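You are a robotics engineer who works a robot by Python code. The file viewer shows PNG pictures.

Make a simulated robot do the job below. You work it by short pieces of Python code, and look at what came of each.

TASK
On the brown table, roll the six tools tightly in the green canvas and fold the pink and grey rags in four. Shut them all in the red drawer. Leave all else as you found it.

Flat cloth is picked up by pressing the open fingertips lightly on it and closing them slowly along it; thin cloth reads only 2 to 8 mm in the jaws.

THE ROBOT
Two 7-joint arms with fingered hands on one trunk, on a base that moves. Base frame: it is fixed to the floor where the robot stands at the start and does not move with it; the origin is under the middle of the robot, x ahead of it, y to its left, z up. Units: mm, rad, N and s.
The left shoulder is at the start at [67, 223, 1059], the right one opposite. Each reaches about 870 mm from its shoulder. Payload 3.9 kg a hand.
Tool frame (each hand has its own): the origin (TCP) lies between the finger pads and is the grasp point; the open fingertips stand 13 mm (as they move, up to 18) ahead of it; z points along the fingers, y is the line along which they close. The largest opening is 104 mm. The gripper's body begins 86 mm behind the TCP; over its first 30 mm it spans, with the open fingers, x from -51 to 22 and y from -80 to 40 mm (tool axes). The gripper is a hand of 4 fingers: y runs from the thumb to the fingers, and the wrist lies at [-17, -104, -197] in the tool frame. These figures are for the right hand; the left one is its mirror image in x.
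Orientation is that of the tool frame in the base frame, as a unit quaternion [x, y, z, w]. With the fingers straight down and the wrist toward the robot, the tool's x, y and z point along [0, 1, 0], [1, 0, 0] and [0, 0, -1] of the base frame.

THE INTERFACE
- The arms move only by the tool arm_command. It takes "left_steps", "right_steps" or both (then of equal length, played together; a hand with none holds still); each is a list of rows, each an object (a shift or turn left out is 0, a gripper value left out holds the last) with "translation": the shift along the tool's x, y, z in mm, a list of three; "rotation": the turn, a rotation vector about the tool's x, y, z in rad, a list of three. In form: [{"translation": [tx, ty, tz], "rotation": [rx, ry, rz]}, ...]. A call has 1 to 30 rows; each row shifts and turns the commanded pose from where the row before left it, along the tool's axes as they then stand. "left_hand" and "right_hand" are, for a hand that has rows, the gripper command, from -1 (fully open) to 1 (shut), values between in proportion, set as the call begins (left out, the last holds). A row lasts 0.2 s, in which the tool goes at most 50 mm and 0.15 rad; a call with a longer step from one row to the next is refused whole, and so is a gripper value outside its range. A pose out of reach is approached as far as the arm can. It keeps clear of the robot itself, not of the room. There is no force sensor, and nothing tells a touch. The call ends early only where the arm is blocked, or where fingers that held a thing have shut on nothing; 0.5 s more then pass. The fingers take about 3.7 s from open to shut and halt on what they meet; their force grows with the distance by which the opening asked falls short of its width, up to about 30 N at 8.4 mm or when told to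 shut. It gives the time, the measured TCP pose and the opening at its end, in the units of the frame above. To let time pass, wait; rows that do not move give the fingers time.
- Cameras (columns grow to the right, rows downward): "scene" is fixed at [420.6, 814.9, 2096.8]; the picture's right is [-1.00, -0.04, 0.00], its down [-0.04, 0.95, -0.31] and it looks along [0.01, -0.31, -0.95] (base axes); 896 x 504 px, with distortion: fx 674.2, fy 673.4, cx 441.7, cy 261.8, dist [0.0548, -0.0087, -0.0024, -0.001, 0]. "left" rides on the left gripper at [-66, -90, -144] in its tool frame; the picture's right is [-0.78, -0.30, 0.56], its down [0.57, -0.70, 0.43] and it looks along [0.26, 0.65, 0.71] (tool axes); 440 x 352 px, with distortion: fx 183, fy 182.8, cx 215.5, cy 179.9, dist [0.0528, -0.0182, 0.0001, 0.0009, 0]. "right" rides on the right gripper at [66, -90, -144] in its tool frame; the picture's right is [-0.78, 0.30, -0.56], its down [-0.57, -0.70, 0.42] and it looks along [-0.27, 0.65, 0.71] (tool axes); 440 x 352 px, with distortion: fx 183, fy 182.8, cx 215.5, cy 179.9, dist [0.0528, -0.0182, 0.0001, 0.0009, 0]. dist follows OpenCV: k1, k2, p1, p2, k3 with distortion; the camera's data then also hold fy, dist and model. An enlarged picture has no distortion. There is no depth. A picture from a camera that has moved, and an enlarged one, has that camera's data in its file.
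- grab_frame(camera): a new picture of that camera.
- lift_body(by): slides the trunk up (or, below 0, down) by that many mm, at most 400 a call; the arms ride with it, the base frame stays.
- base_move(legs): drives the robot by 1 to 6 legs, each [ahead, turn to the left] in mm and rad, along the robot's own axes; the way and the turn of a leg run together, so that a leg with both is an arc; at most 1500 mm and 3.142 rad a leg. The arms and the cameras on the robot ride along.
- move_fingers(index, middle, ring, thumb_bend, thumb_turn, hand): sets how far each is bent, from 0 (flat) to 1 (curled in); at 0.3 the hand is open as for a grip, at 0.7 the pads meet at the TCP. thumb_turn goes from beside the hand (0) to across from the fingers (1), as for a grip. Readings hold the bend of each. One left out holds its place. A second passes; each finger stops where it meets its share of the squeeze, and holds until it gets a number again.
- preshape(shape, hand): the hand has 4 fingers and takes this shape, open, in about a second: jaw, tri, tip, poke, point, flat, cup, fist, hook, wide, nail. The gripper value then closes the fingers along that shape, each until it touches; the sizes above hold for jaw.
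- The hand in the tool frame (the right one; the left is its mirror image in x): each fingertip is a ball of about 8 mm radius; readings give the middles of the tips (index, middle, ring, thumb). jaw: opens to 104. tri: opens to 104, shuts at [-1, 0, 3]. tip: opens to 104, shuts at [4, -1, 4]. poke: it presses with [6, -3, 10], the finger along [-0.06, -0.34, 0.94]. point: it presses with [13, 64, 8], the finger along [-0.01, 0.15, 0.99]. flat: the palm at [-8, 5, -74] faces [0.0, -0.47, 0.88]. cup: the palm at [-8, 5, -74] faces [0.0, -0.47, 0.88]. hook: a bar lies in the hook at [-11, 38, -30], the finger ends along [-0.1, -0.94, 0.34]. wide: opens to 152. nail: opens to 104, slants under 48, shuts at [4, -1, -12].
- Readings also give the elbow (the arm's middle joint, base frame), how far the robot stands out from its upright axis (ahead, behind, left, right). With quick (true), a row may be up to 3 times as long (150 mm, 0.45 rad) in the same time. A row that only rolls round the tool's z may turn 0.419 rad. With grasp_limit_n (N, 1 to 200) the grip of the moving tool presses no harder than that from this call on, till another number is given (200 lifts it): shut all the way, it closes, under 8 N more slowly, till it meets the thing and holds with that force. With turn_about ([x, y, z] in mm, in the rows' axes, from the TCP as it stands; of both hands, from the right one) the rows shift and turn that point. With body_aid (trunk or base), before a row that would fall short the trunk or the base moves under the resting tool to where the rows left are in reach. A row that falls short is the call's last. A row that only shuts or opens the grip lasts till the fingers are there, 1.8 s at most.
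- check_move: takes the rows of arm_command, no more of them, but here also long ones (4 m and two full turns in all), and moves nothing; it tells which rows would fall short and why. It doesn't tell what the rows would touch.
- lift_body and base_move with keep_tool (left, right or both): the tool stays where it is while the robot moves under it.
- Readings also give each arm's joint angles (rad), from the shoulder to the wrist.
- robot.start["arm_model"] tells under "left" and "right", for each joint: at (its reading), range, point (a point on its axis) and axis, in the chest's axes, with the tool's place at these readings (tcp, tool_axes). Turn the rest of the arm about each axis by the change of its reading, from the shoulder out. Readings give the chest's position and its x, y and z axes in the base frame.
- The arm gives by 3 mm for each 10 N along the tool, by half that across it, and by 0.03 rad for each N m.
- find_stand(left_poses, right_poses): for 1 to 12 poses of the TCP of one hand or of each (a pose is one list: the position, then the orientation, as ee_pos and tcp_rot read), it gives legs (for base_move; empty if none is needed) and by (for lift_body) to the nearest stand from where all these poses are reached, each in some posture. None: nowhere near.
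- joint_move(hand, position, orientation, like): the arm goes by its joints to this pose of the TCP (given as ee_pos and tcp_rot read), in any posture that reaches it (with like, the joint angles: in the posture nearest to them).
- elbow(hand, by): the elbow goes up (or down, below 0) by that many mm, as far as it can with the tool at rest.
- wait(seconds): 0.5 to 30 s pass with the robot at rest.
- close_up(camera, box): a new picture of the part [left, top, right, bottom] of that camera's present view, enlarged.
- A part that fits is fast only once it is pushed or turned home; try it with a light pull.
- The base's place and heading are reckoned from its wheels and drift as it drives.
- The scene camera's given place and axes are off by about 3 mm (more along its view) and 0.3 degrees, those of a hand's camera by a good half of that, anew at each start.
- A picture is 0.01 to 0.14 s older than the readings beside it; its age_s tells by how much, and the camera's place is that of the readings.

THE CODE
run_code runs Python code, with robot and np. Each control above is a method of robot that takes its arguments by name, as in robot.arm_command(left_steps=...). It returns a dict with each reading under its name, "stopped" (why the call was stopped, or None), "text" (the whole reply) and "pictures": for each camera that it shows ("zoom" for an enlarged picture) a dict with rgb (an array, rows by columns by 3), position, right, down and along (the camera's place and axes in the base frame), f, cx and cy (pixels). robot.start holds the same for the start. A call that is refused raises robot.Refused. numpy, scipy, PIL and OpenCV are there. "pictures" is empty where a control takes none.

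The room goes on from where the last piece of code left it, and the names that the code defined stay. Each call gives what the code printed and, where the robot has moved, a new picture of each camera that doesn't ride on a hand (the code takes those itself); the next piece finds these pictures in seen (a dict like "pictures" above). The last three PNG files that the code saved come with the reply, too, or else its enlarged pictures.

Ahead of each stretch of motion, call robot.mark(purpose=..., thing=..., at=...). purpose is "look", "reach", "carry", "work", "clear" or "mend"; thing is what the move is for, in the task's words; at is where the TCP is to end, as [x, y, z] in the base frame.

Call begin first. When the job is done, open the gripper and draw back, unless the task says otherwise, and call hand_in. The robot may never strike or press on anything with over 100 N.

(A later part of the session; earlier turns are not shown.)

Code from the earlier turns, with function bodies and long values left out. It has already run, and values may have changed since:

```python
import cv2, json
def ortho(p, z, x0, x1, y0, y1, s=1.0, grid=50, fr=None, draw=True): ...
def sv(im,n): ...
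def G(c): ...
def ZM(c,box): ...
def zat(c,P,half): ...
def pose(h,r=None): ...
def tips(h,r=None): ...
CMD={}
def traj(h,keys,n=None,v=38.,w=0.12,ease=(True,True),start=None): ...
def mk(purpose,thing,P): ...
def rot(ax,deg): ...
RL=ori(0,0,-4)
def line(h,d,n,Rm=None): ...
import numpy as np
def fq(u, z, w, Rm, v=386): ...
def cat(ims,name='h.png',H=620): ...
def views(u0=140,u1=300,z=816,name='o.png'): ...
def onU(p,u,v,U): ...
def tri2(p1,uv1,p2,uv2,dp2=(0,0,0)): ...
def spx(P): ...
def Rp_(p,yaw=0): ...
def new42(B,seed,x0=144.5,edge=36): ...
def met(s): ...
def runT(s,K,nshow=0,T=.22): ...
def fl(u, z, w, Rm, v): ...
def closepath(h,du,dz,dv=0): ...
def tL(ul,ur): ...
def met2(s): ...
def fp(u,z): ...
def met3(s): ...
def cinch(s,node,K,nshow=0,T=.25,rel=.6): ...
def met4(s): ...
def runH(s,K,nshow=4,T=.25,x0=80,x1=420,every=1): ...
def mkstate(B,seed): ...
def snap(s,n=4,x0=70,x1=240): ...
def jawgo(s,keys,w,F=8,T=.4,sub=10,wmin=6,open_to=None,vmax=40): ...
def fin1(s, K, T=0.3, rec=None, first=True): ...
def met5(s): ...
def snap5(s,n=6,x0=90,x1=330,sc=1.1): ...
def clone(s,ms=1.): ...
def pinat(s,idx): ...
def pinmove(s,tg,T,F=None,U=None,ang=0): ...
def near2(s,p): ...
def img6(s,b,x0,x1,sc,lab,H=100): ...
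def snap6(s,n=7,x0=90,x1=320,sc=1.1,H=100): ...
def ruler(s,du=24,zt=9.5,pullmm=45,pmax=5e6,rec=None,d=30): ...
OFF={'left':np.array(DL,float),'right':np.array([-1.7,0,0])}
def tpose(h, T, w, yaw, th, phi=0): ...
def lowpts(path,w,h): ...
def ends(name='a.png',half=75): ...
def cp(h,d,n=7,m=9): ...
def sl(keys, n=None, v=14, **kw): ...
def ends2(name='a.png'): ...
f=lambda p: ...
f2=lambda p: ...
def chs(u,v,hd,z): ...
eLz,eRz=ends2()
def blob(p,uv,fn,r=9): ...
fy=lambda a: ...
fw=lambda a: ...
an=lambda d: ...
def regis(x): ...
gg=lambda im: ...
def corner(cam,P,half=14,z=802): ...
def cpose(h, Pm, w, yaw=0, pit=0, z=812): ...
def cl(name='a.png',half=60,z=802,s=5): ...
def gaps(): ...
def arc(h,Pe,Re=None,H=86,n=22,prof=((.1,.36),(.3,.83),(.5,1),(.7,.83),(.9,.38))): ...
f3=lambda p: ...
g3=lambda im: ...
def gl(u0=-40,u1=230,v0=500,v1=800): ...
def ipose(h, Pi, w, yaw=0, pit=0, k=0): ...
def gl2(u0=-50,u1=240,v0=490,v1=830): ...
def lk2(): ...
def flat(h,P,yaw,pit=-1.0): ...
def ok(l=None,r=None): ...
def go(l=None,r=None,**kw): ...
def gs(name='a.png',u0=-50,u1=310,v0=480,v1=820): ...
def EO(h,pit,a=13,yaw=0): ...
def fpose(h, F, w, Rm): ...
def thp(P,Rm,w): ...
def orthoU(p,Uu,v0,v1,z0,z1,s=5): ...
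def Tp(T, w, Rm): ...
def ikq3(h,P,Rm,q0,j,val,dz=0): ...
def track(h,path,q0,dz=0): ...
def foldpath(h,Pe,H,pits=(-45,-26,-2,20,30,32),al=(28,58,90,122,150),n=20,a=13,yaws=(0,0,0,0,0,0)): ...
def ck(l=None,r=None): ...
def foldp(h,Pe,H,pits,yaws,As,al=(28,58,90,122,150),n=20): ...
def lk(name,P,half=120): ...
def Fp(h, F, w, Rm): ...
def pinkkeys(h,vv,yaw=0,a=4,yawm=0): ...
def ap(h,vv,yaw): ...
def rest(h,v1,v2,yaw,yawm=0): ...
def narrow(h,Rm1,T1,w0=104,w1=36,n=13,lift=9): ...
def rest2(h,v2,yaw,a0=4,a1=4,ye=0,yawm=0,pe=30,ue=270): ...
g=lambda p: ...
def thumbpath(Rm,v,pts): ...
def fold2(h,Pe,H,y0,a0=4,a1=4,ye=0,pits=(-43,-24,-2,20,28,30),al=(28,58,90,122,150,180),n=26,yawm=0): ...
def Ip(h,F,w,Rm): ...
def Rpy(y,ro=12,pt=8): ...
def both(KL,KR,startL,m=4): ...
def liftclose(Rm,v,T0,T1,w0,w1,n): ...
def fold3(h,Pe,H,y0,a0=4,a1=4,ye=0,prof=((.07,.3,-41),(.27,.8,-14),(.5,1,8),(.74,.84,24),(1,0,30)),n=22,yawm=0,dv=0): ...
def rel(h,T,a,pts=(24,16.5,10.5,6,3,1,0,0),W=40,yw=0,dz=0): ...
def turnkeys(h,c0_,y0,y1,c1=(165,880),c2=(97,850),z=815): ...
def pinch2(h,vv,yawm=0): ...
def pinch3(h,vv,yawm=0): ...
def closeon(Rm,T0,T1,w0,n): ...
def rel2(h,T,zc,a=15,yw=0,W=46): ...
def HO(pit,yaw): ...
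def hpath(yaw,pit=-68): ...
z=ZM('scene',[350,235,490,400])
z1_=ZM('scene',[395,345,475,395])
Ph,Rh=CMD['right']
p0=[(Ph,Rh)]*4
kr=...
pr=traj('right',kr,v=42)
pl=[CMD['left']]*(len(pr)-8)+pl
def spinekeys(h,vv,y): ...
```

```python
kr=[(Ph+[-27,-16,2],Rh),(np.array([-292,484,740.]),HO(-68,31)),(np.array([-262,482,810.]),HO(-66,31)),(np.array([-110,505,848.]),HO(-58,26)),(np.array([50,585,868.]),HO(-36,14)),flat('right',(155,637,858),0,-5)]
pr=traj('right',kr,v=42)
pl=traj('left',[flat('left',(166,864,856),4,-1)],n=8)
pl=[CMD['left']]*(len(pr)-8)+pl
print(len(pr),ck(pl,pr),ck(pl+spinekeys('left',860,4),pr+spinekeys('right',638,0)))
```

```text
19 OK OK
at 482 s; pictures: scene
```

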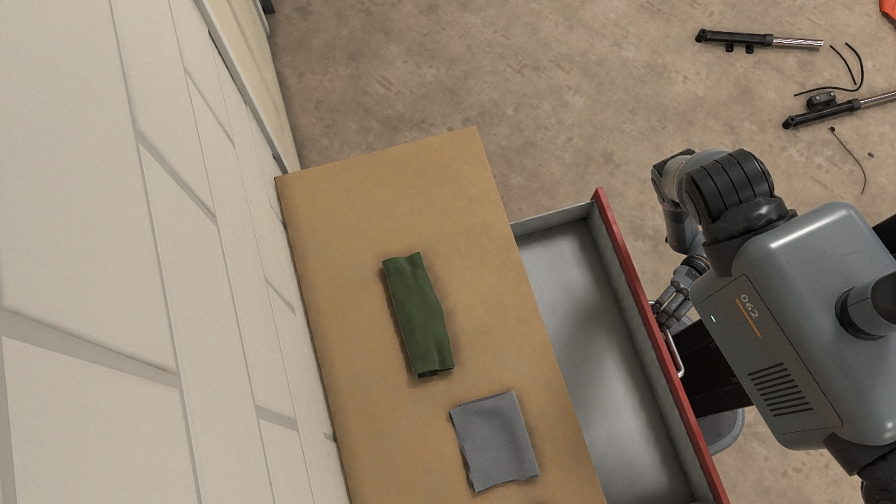

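```python
mk('clear','red drawer',kr[1][0])
r=go(None,p0+[p0[0]],rw=36,quiet=True)
if r['stopped']: print(r['stopped'])
r=go(None,pr[:3],quiet=True)
mk('reach','grey rag',pr[-1][0])
r=go(pl[3:],pr[3:],lw=36)
a=G('right');b=G('left')
ims=[g3(ortho(b,810,60,280,740,1000,3,grid=20)),g3(ortho(a,810,60,280,520,780,3,grid=20))]
for im,h,v1 in zip(ims,('left','right'),(1000,780)):
    for t in tips(h): cv2.circle(im,(int((v1-t[1])*3),int((280-t[0])*3)),20,(255,0,0),1)
sv(np.hstack(ims),'b.png')
cat([f(b),f(a)],'a.png',H=700)
```

```text
t 488.7 stopped None
  left [166.  864.8 856. ] err [0.  0.8 0. ] [-0.  -0.1  0.3] w 36.3 q [ 0.22  0.9  -0.72  2.15  0.31 -1.15  0.99] 
    tips [[192.5, 857.9, 852.9], [190.4, 877.6, 852.3], [190.3, 898.6, 854.4], [140.1, 861.7, 852.6]]
  right [153.3 637.7 858.4] err [-1.7  0.7  0.4] [ 0.   0.2 -0.1] w 36.0 q [ 0.22  0.54 -0.94  2.15 -0.18 -1.5   1.27] 
    tips [[178.9, 647.4, 857.6], [178.2, 627.2, 856.0], [179.2, 606.6, 857.8], [126.8, 638.6, 854.0]]
at 489 s; pictures: scene, b.png, a.png
```

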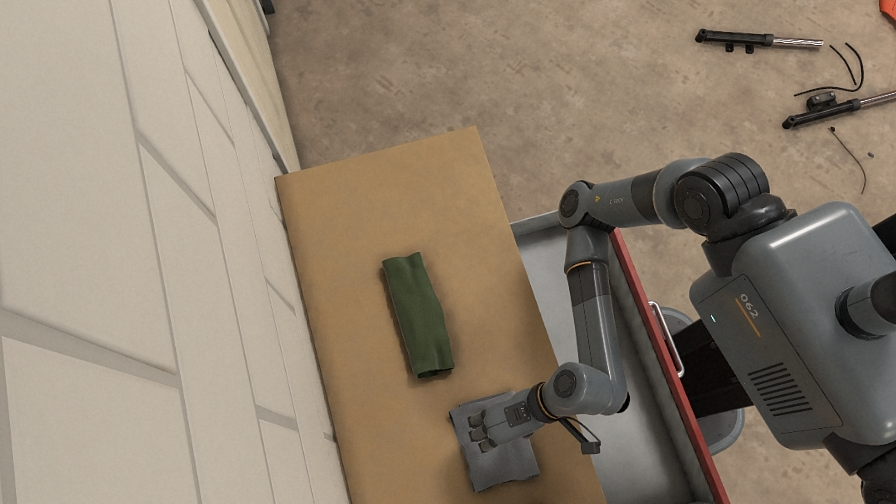

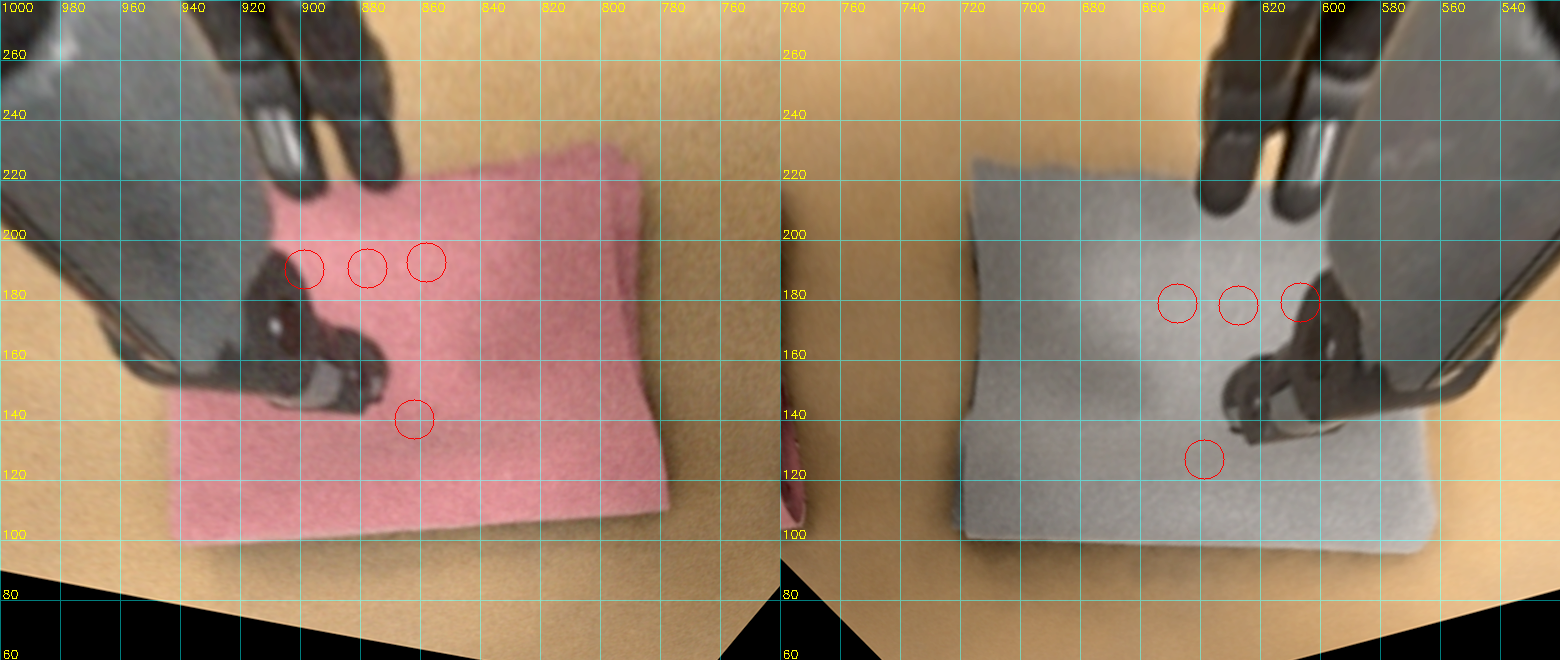

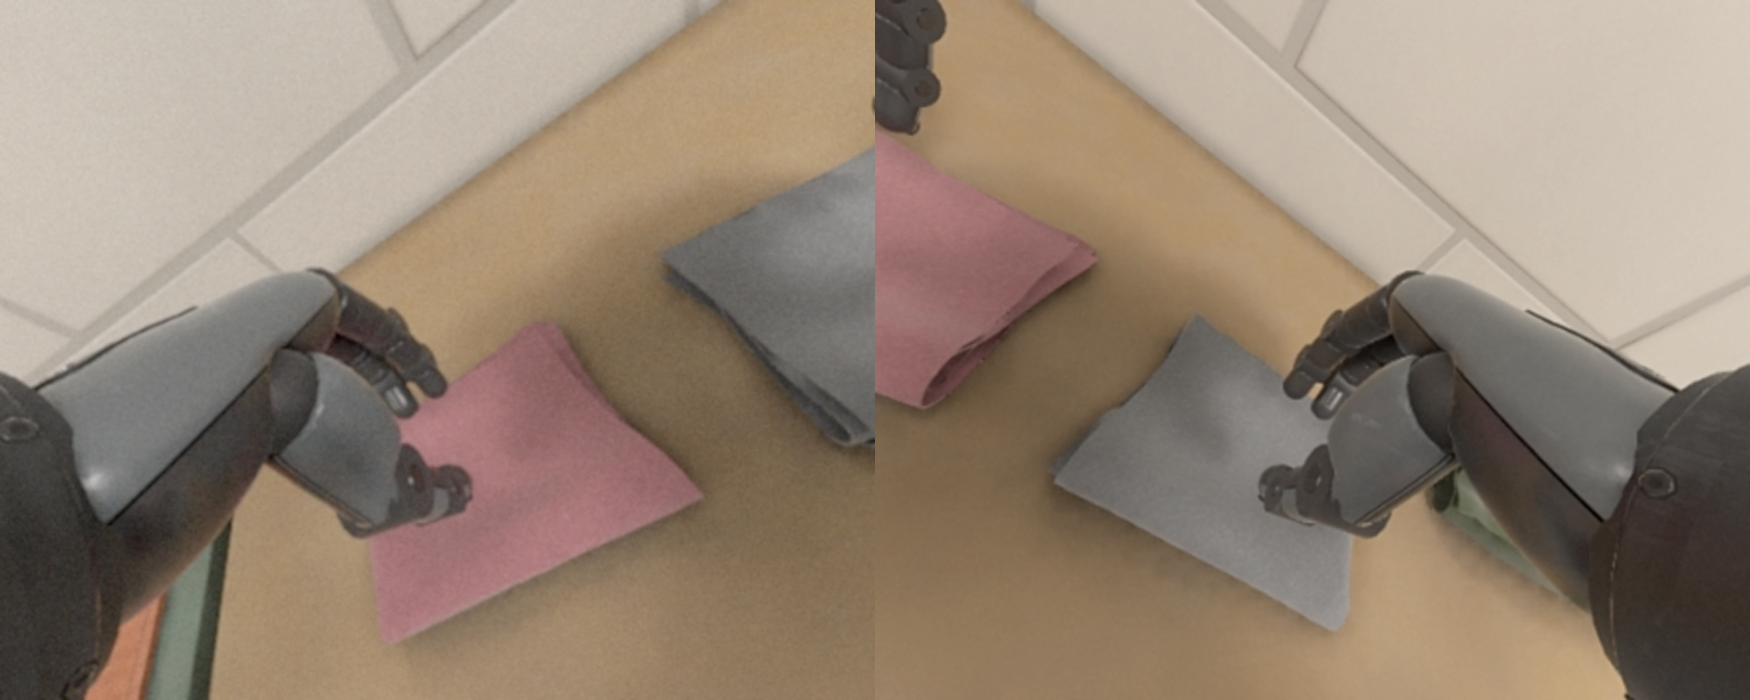

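```python
pl=traj('left',[flat('left',(167,858,815),4,-1)],n=5);pr=traj('right',[flat('right',(163,641,815),0,-1)],n=5)
r=go(pl,pr)
```

```text
t 490.2 stopped None
  left [166.8 858.5 815. ] err [-0.2  0.5  0. ] [-0.  -0.1  0.2] w 36.3 q [ 0.2   0.84 -0.77  2.06  0.22 -1.08  1.  ] 
    tips [[193.2, 851.5, 811.9], [191.2, 871.2, 811.3], [191.1, 892.1, 813.4], [140.8, 855.5, 811.6]]
  right [160.6 641.5 816.5] err [-2.4  0.5  1.5] [-0.2 -0.1 -0. ] w 36.3 q [ 0.22  0.51 -0.94  2.02 -0.13 -1.43  1.27] 
    tips [[186.2, 651.2, 814.0], [185.4, 631.0, 812.6], [186.5, 610.4, 814.3], [134.0, 642.4, 813.7]]
at 490 s; pictures: scene
```

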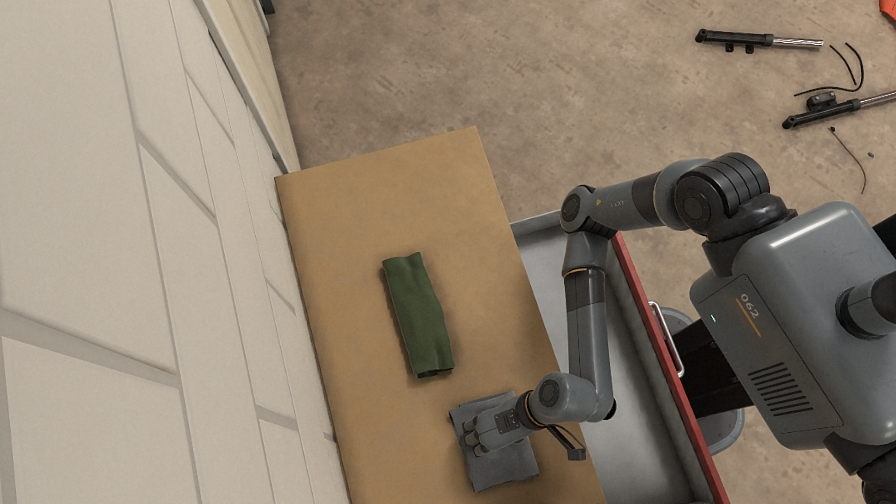

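```python
mk('carry','pink and grey rags',(37,630,815))
r=go(line('left',[0,0,-2.3],1)*2,line('right',[0,0,-0.3],1)*2)
ez=(pose('left')[0]-CMD['left'][0])[2]
zl=812.7 if ez>0.8 else 811.5
pl=traj('left',[flat('left',(160,857,zl),4,-1),flat('left',(72,845,zl),0,-1)],n=8);pr=traj('right',[flat('right',(66,630,814.7),0,-1)],n=8)
r=go(pl,pr)
a=G('right');b=G('left')
ims=[g3(ortho(b,808,-60,180,720,980,3,grid=20)),g3(ortho(a,810,-60,180,510,770,3,grid=20))]
for im,h,v1 in zip(ims,('left','right'),(980,770)):
    for t in tips(h): cv2.circle(im,(int((v1-t[1])*3),int((180-t[0])*3)),20,(255,0,0),1)
sv(np.hstack(ims),'b.png')
cat([f(b),f(a)],'a.png',H=700)
```

```text
t 491.1 stopped None
  left [167.3 858.6 814.1] err [0.3 0.6 1.4] [-0.  -0.1  0.2] w 36.3 q [ 0.2   0.84 -0.77  2.05  0.22 -1.07  1.  ] 
    tips [[193.7, 851.6, 811.0], [191.7, 871.3, 810.4], [191.6, 892.3, 812.5], [140.2, 856.3, 810.0]]
  right [160.3 641.8 816.8] err [-2.7  0.8  2.1] [-0.2  0.2 -0. ] w 33.7 q [ 0.22  0.51 -0.94  2.02 -0.13 -1.43  1.27] 
    tips [[185.9, 651.5, 814.2], [186.3, 631.3, 812.1], [186.2, 610.7, 814.5], [133.0, 642.5, 812.2]]
t 493.2 stopped None
  left [ 72.1 845.6 813.3] err [0.1 0.6 0.6] [0.2 0.2 0.3] w 36.3 q [-0.05  0.98 -0.78  2.31  0.07 -1.04  1.04] 
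    tips [[98.0, 836.9, 810.0], [97.3, 856.7, 809.5], [98.7, 877.6, 811.7], [45.0, 845.1, 809.3]]
  right [ 64.7 631.2 817.2] err [-1.3  1.2  2.5] [-0.1 -0.2 -0. ] w 35.0 q [ 0.04  0.58 -1.09  2.23 -0.34 -1.5   1.36] 
    tips [[90.2, 640.9, 814.8], [89.6, 621.0, 813.0], [90.5, 600.1, 815.0], [37.7, 631.8, 814.0]]
at 493 s; pictures: scene, b.png, a.png
```

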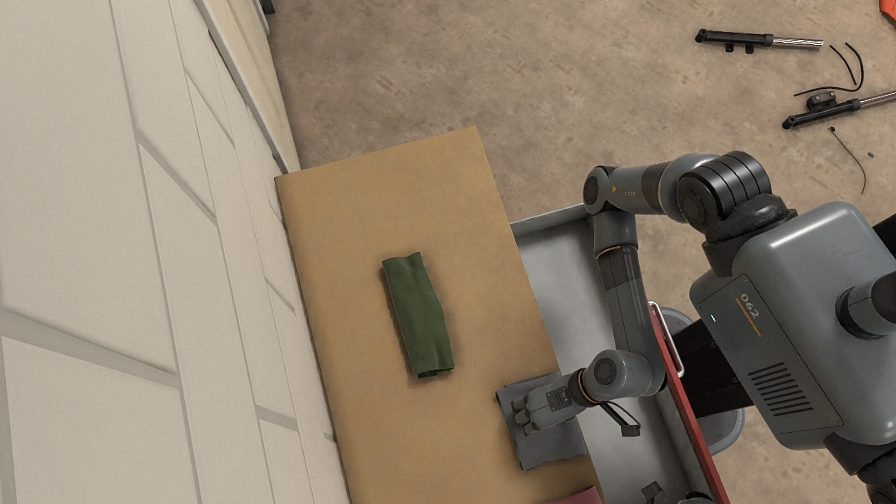

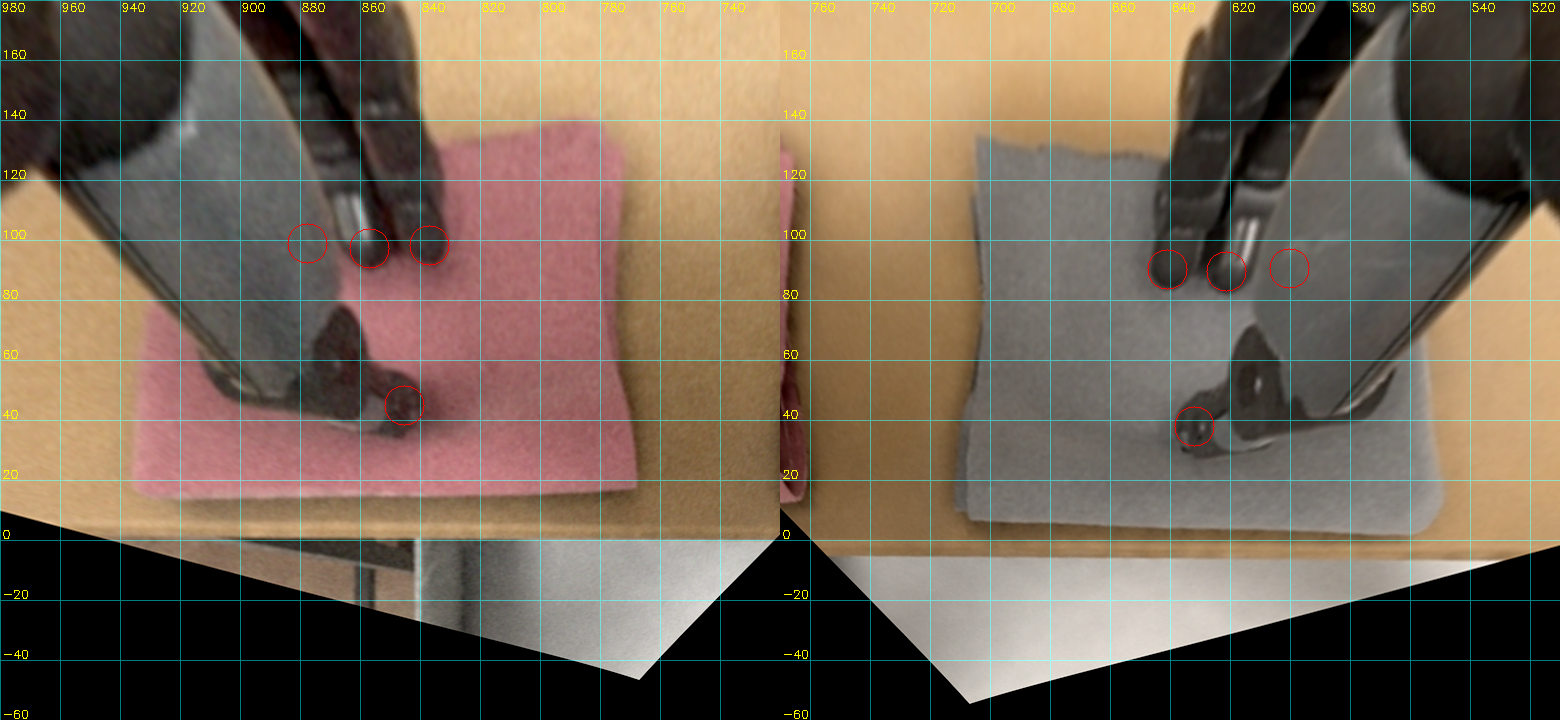

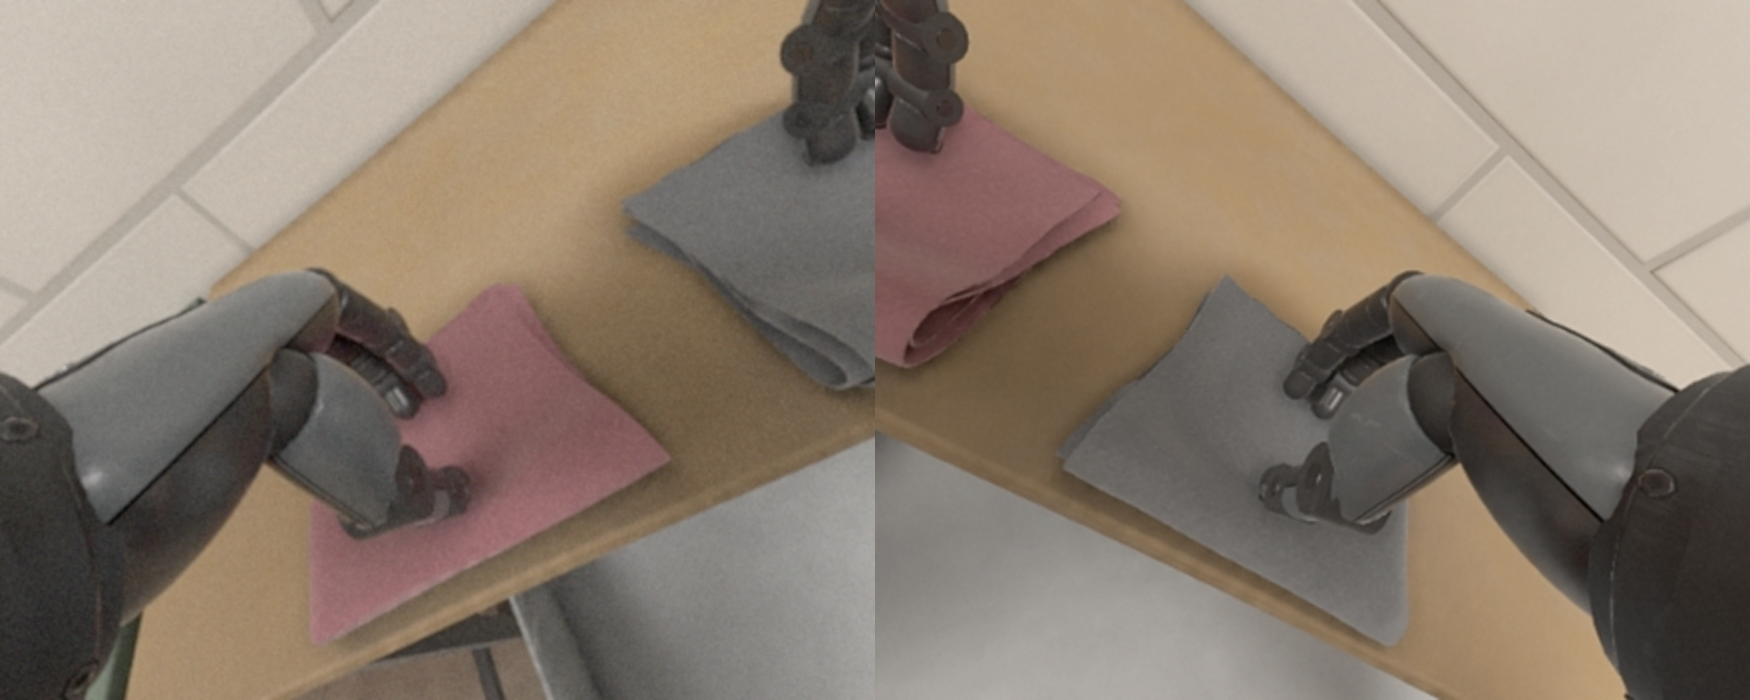

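```python
pl=traj('left',[flat('left',(37,843,812.2),0,-1)],n=4);pr=traj('right',[flat('right',(35,629,815.2),1,-1)],n=4)
r=go(pl,pr)
a=G('right');b=G('left');DL_,DR_=b,a
ims=[g3(ortho(b,806,-100,140,720,980,3,grid=20)),g3(ortho(a,810,-100,140,510,770,3,grid=20))]
sv(np.hstack(ims),'c.png')
RmL,RmR=EO('left',-50,4,0),EO('right',-50,4,0)
Pl,Rl_=CMD['left'];Pr,Rr_=CMD['right']
kl=[(Pl+[-1,0,22],Rl_),Tp((-35,845,838),46,EO('left',-24,4)),Tp((-56,847,806),46,EO('left',-45,4)),Tp((-50,848,772),46,RmL)]
kr=[(Pr+[-1,0,22],Rr_),Tp((-35,629,842),46,EO('right',-24,4)),Tp((-56,629,811),46,EO('right',-45,4)),Tp((-50,629,778),46,RmR)]
pl=traj('left',kl,v=26);pr=traj('right',kr,n=len(pl),v=26)
for (P,Rm),(Q,Qm) in zip(pl,pr): print(thp(P,Rm,46).round(0),(P+Rm@[0,31,4]).round(0),thp(Q,Qm,46).round(0),(Q+Qm@[0,31,4]).round(0))
print(ck(pl,pr))
```

```text
t 494.4 stopped None
  left [ 37.4 843.7 812.9] err [0.4 0.7 0.7] [0.2 0.2 0.2] w 36.3 q [-0.17  1.02 -0.77  2.38 -0.02 -1.02  1.07] 
    tips [[63.3, 834.9, 809.6], [62.7, 854.8, 809.1], [64.1, 875.6, 811.3], [10.3, 843.3, 808.9]]
  right [ 33.9 629.8 816.5] err [-1.1  0.8  1.3] [ 0.2  0.1 -0.2] w 37.0 q [-0.02  0.61 -1.14  2.28 -0.41 -1.5   1.38] 
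    tips [[59.3, 639.9, 814.0], [60.5, 618.4, 813.1], [60.2, 599.0, 814.0], [6.9, 630.0, 813.4]]
[  5. 843. 820.] [ 68. 843. 820.] [  3. 629. 823.] [ 66. 630. 822.]
[ -0. 843. 837.] [ 63. 843. 839.] [ -2. 629. 840.] [ 61. 630. 842.]
[-12. 844. 840.] [ 51. 843. 849.] [-13. 629. 844.] [ 49. 631. 852.]
[-22. 844. 840.] [ 39. 842. 856.] [-23. 629. 844.] [ 38. 631. 860.]
[-32. 845. 839.] [ 27. 842. 861.] [-32. 629. 843.] [ 27. 631. 865.]
[-40. 845. 835.] [ 16. 843. 863.] [-40. 629. 839.] [ 16. 631. 867.]
[-49. 846. 827.] [  4. 843. 862.] [-48. 629. 832.] [  4. 631. 866.]
[-55. 846. 816.] [ -6. 844. 856.] [-55. 629. 821.] [ -6. 631. 861.]
[-55. 847. 798.] [-11. 845. 843.] [-55. 629. 804.] [-11. 631. 849.]
[-52. 848. 781.] [-10. 845. 827.] [-52. 629. 787.] [-10. 631. 833.]
[-50. 848. 772.] [ -8. 846. 819.] [-50. 629. 778.] [ -8. 631. 825.]
right hand(row 5: the arm would meet the robot's body; short by 5.0 mm and 0.052 rad; another posture of
at 494 s; pictures: scene, c.png
```

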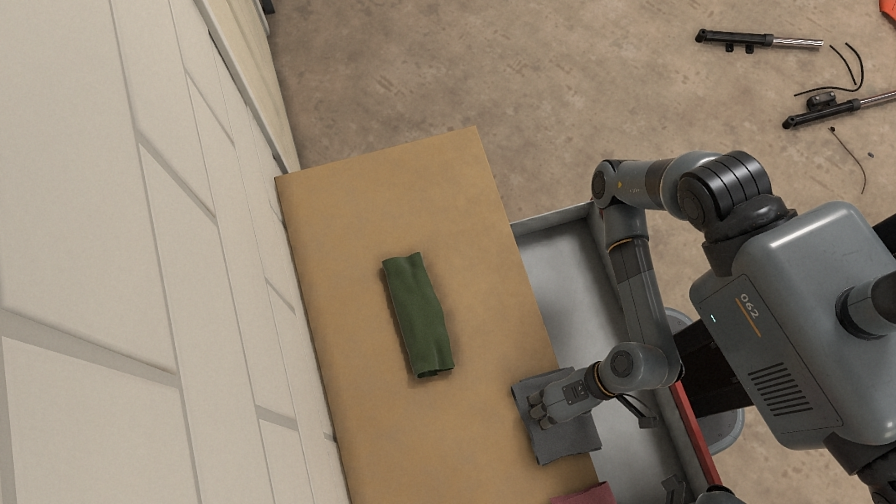

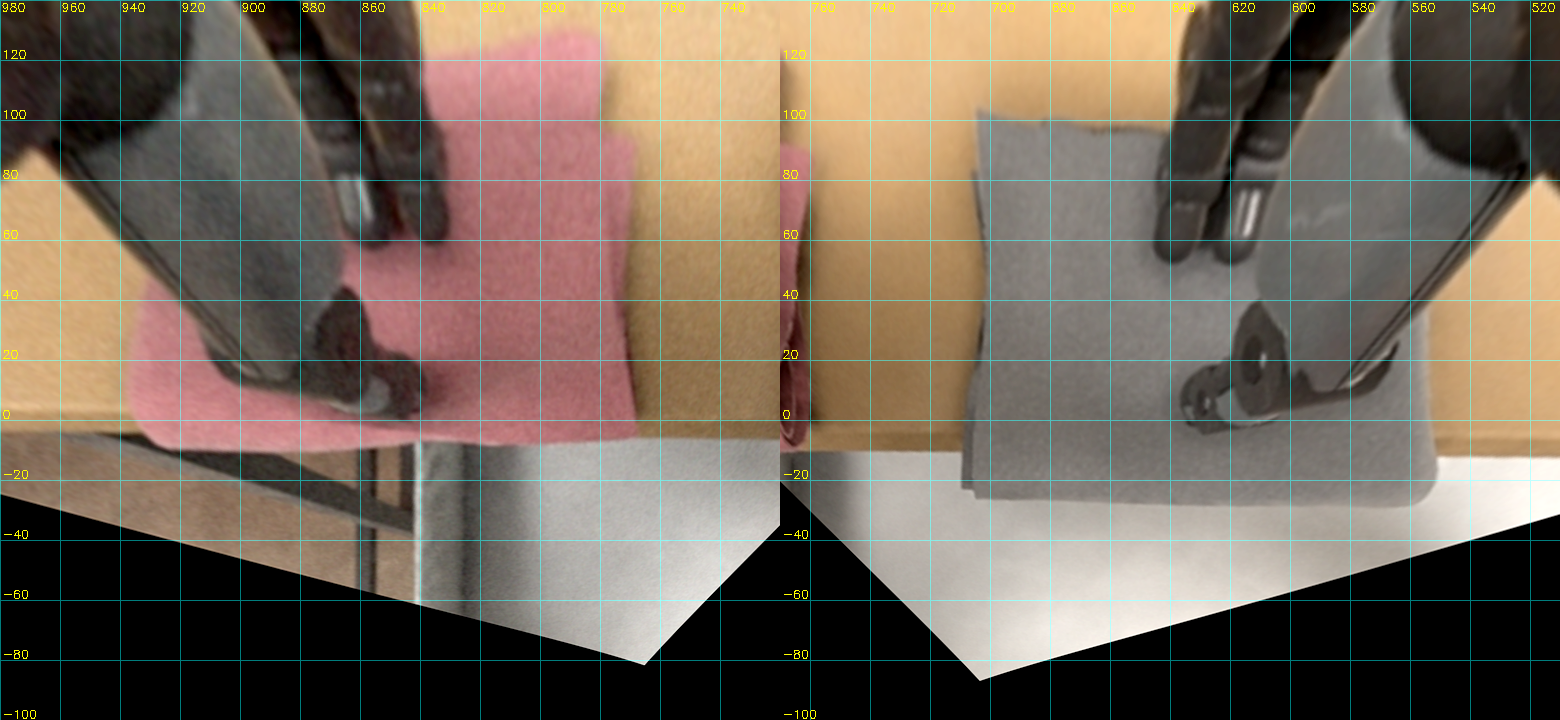

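```python
b=zat('left',(60,800,805),100);a=zat('right',(60,800,805),80)
sv(np.hstack([cv2.resize(g(p),None,fx=2,fy=2,interpolation=cv2.INTER_CUBIC) for p in (b,a)]),'a.png')
z=ZM('scene',[520,440,640,504]);sv(np.hstack([g3(ortho(z,808,-40,160,740,830,4,grid=10)),g3(ortho(a,806,-40,160,740,900,4,grid=10)),g3(ortho(b,804,-40,160,740,900,4,grid=10))]),'b.png')
```

```text
at 494 s; pictures: a.png, b.png
```

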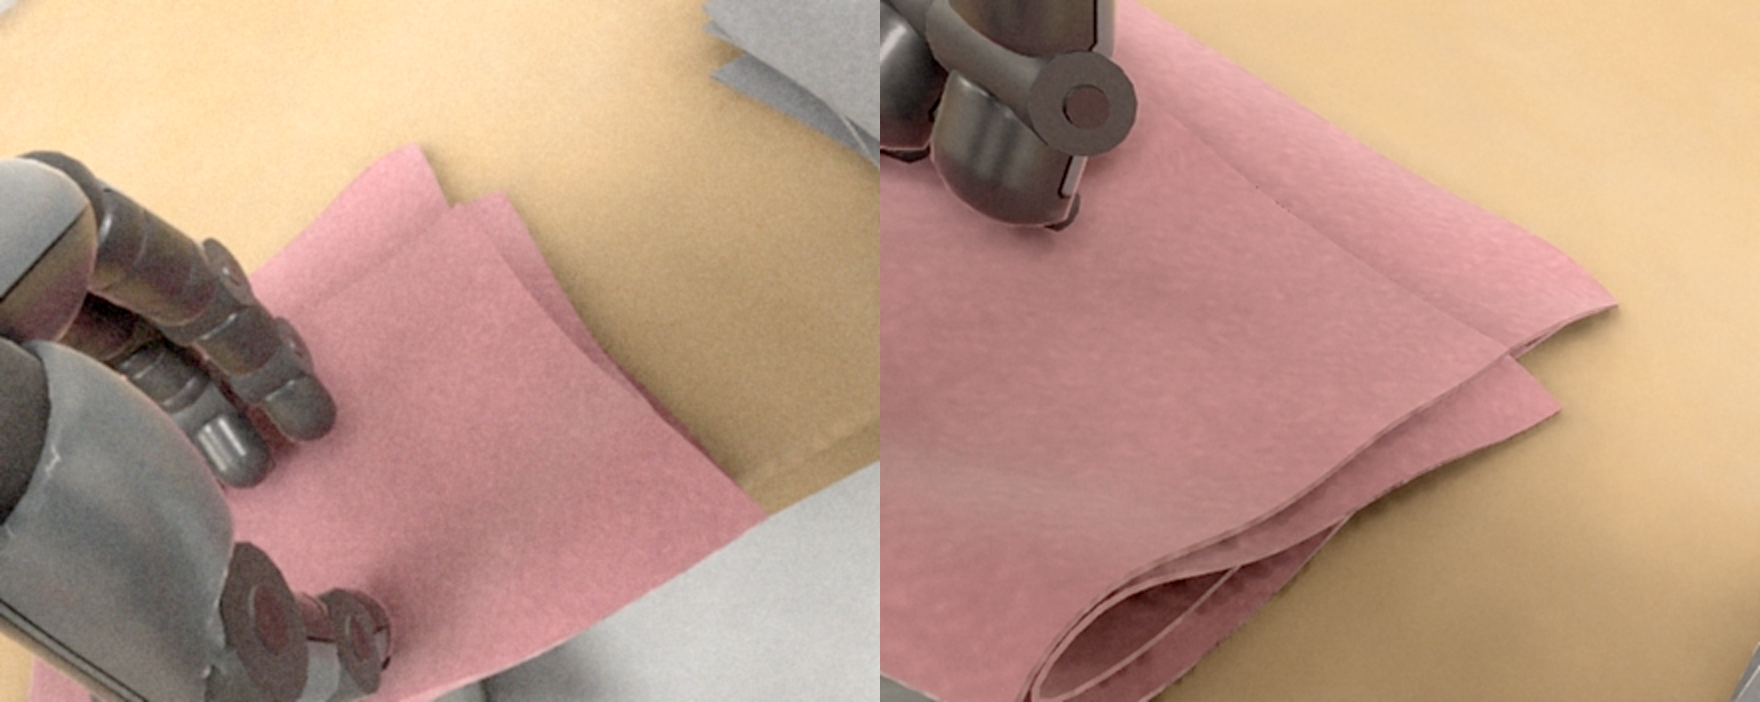

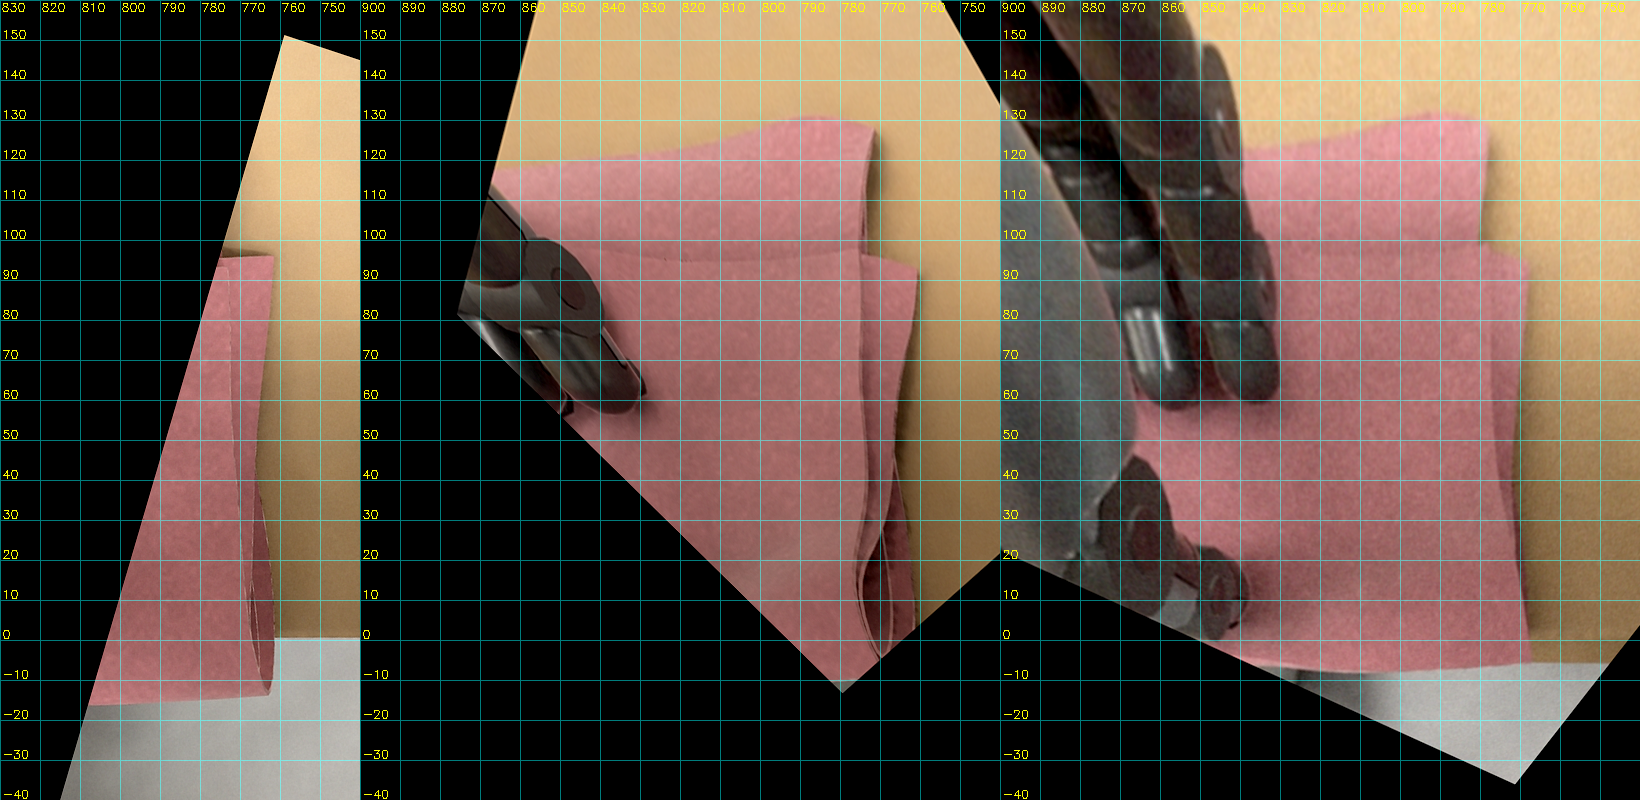

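```python
mk('mend','pink rag',(63,844,812))
r=go(traj('left',[flat('left',(63,844,812.6),0,-1)],n=4),None)
b=zat('left',(60,800,805),100);a=zat('right',(60,800,805),80)
z=ZM('scene',[520,440,640,504]);sv(np.hstack([g3(ortho(z,808,-40,160,740,830,4,grid=10)),g3(ortho(a,806,-40,160,740,900,4,grid=10)),g3(ortho(b,804,-40,160,740,900,4,grid=10))]),'b.png')
```

```text
t 495.7 stopped None
  left [ 62.6 844.7 813.4] err [-0.4  0.7  0.8] [0.2 0.3 0.2] w 36.6 q [-0.09  0.98 -0.77  2.33  0.05 -1.04  1.04] 
    tips [[88.5, 836.0, 810.1], [87.9, 855.8, 809.6], [89.3, 876.7, 811.7], [35.5, 844.3, 809.5]]
at 496 s; pictures: scene, b.png
```

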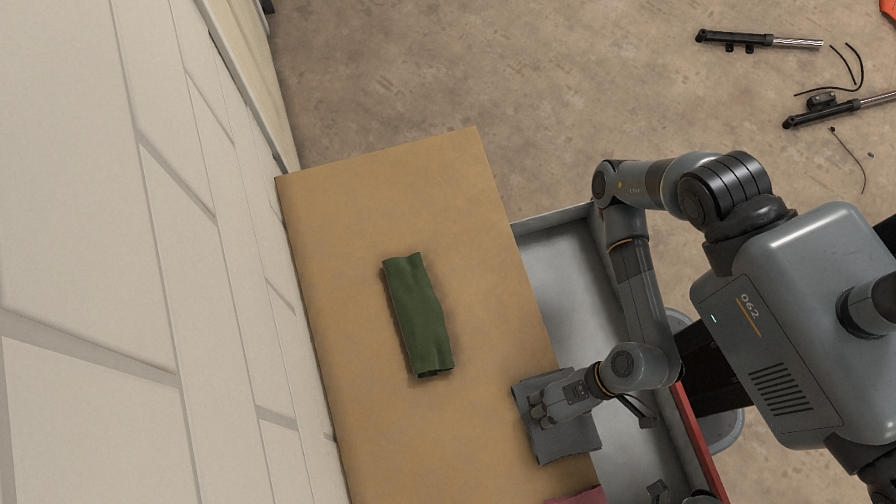

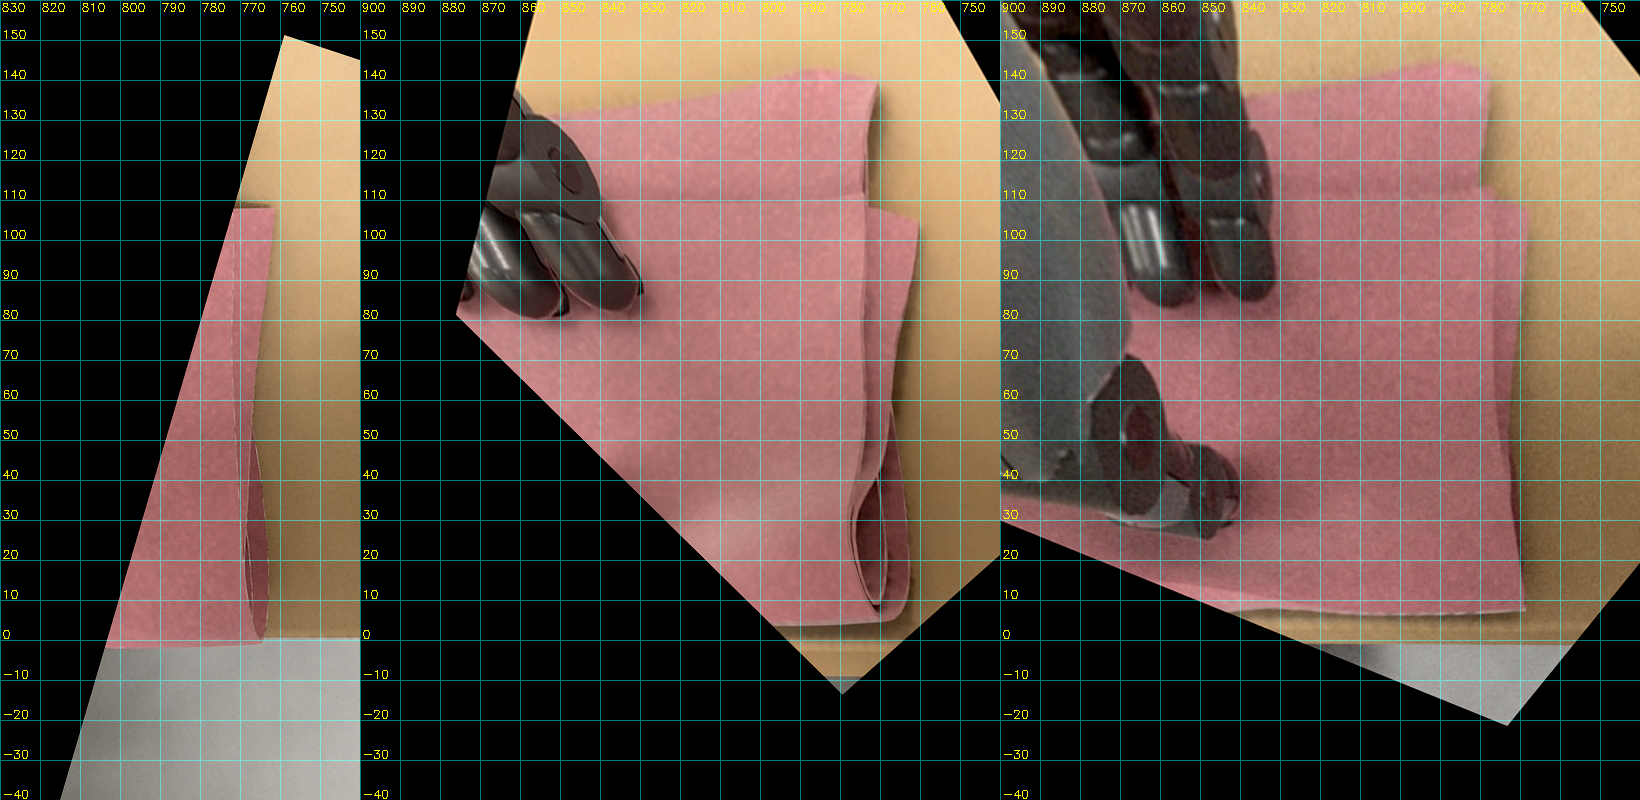

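```python
Ra=rot('z',-10)@rot('y',1.0)@RL
Wd=88
def anch(F,w,Rm=Ra): return (np.array(F,float)-Rm@np.array([0,w/2+8,3.8]),Rm)
Pl,Rl_=CMD['left']
r=go(line('left',[0,0,16],2),None,quiet=True)
pl=traj('left',[anch((134,835,826),Wd)],n=9)
r=go(pl,None,lw=Wd)
b=zat('left',(90,830,805),100);a=zat('right',(90,830,805),80)
ims=[g3(ortho(a,806,-20,170,750,950,4,grid=10)),g3(ortho(b,802,-20,170,750,950,4,grid=10))]
for im in ims:
    for t in tips('left'): cv2.circle(im,(int((950-t[1])*4),int((170-t[0])*4)),28,(255,0,0),1)
sv(np.hstack(ims),'b.png')
sv(np.hstack([cv2.resize(g(p),None,fx=2,fy=2,interpolation=cv2.INTER_CUBIC) for p in (b,a)]),'a.png')
```

```text
t 498.6 stopped None
  left [ 83.2 845.1 830.6] err [ 0.3  0.9 -0.1] [-0.2 -0.   0.1] w 87.5 q [ 0.06  1.08 -0.76  2.33  0.33 -0.98  0.87] 
    tips [[131.3, 825.0, 826.5], [136.4, 847.0, 825.0], [139.9, 868.9, 826.5], [31.3, 854.6, 828.1]]
at 499 s; pictures: scene, b.png, a.png
```

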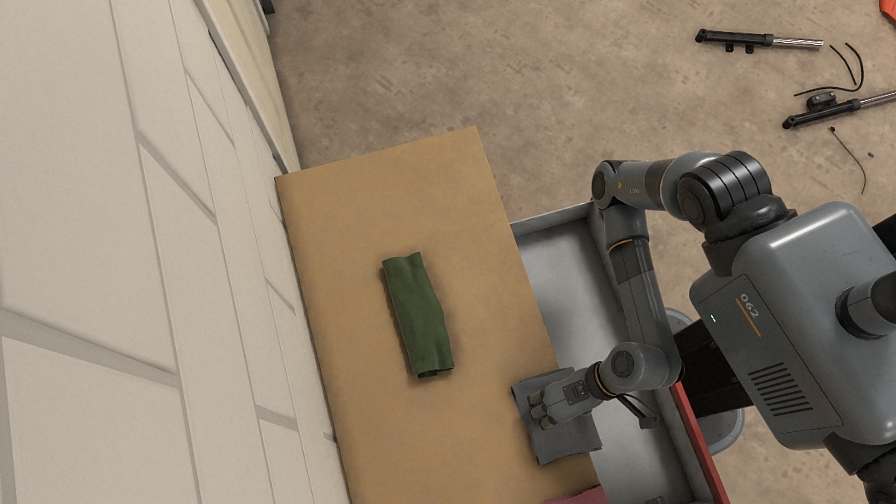

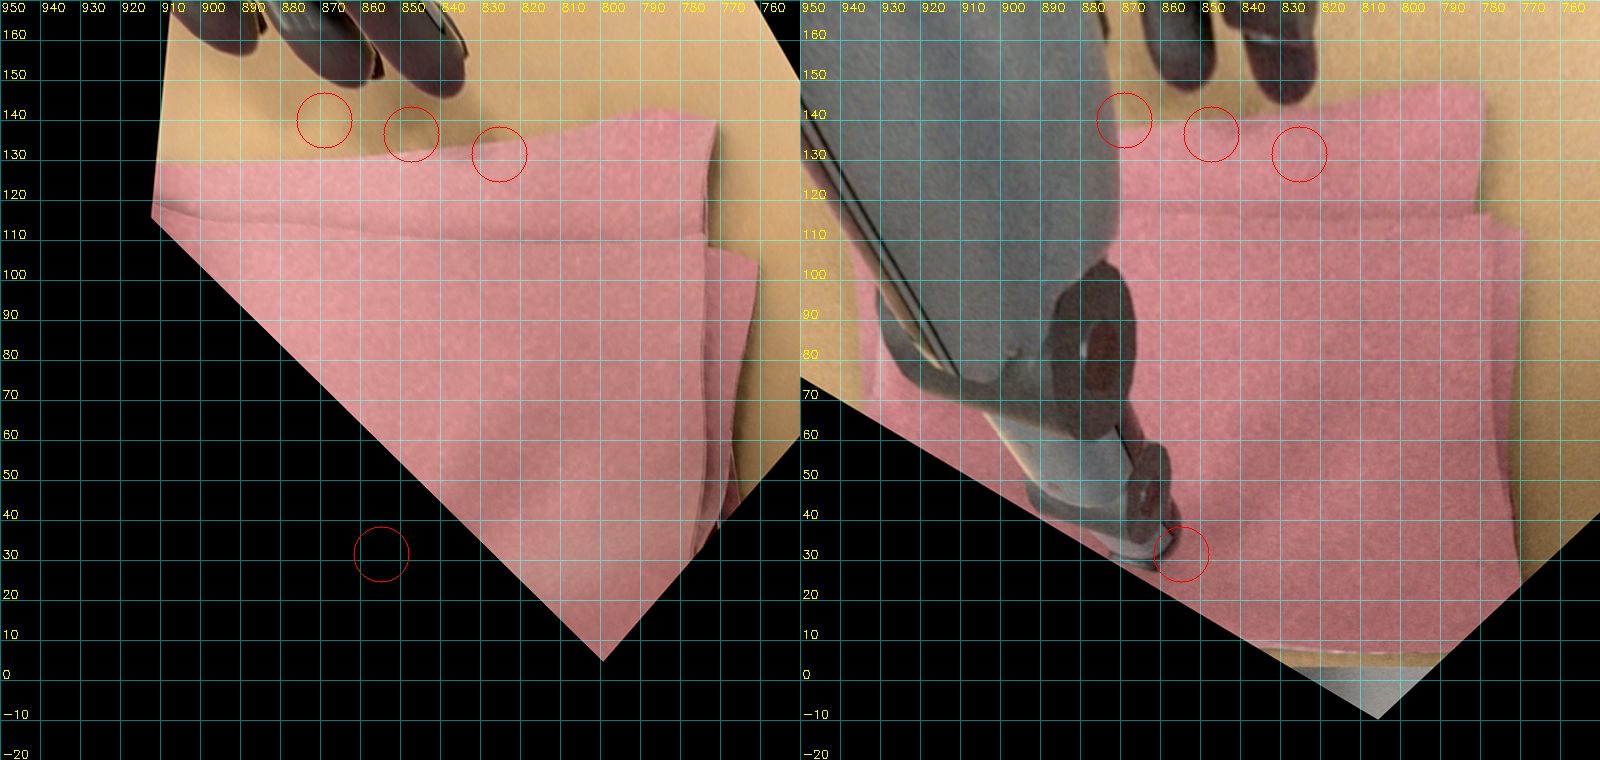

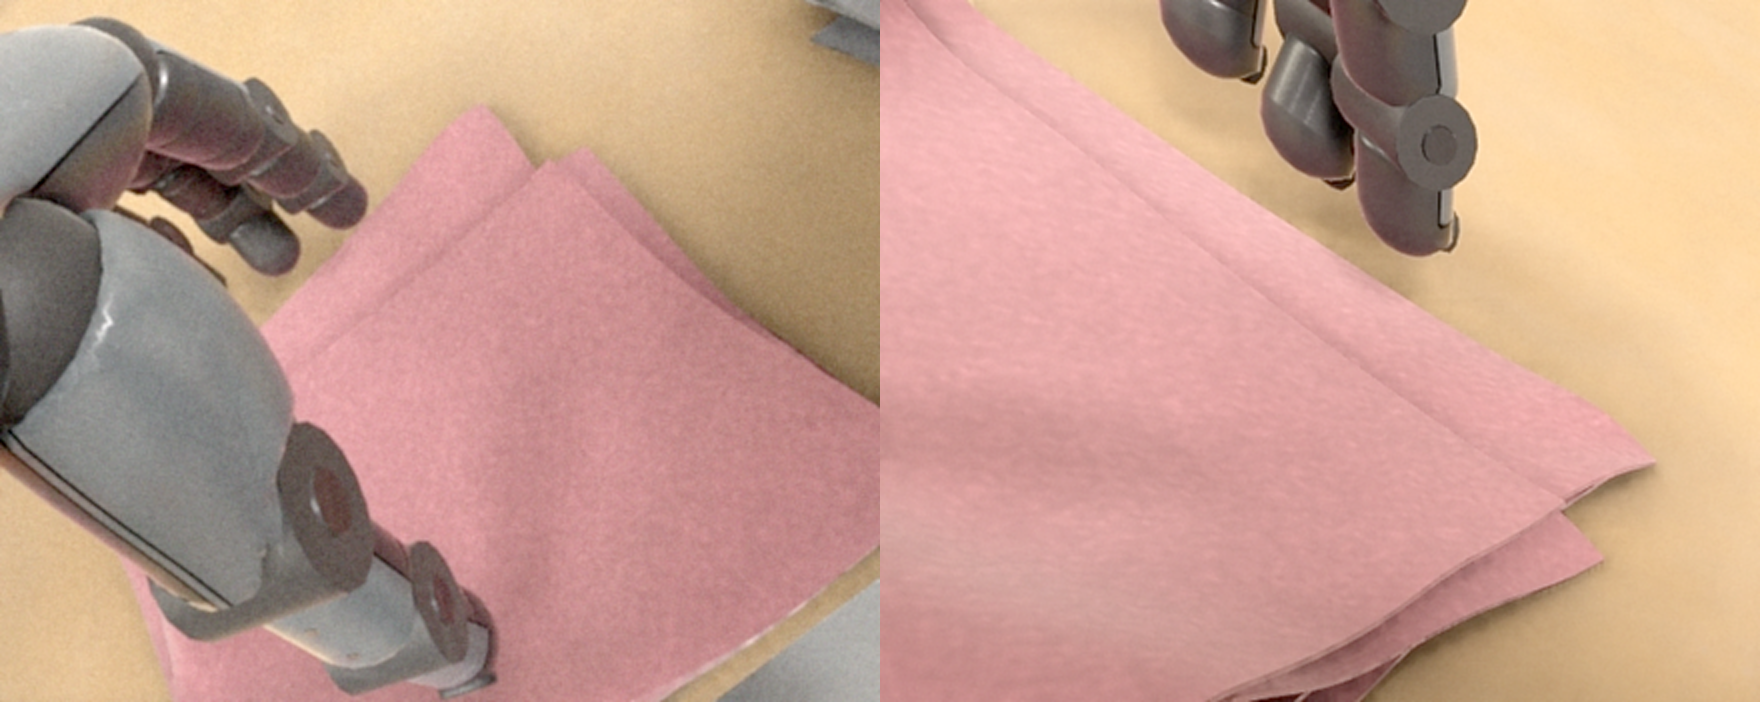

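```python
Ra=rot('z',-3)@rot('y',0.5)@rot('x',1.5)@RL
pl=traj('left',[anch((139,815,824),Wd,Ra),anch((140,811,806.3),Wd,Ra)],n=6)
r=go(pl,None)
b=zat('left',(90,810,805),100);a=zat('right',(90,810,805),80)
sv(np.hstack([cv2.resize(g(p),None,fx=2,fy=2,interpolation=cv2.INTER_CUBIC) for p in (b,a)]),'a.png')
```

```text
t 500.1 stopped None
  left [ 88.3 814.1 811.4] err [0.2 0.2 0.8] [0.1 0.  0.2] w 87.1 q [ 0.08  0.9  -0.87  2.26  0.1  -1.12  1.  ] 
    tips [[138.6, 800.2, 807.3], [139.7, 822.4, 806.2], [141.8, 844.8, 808.7], [35.7, 817.5, 808.4]]
at 500 s; pictures: scene, a.png
```

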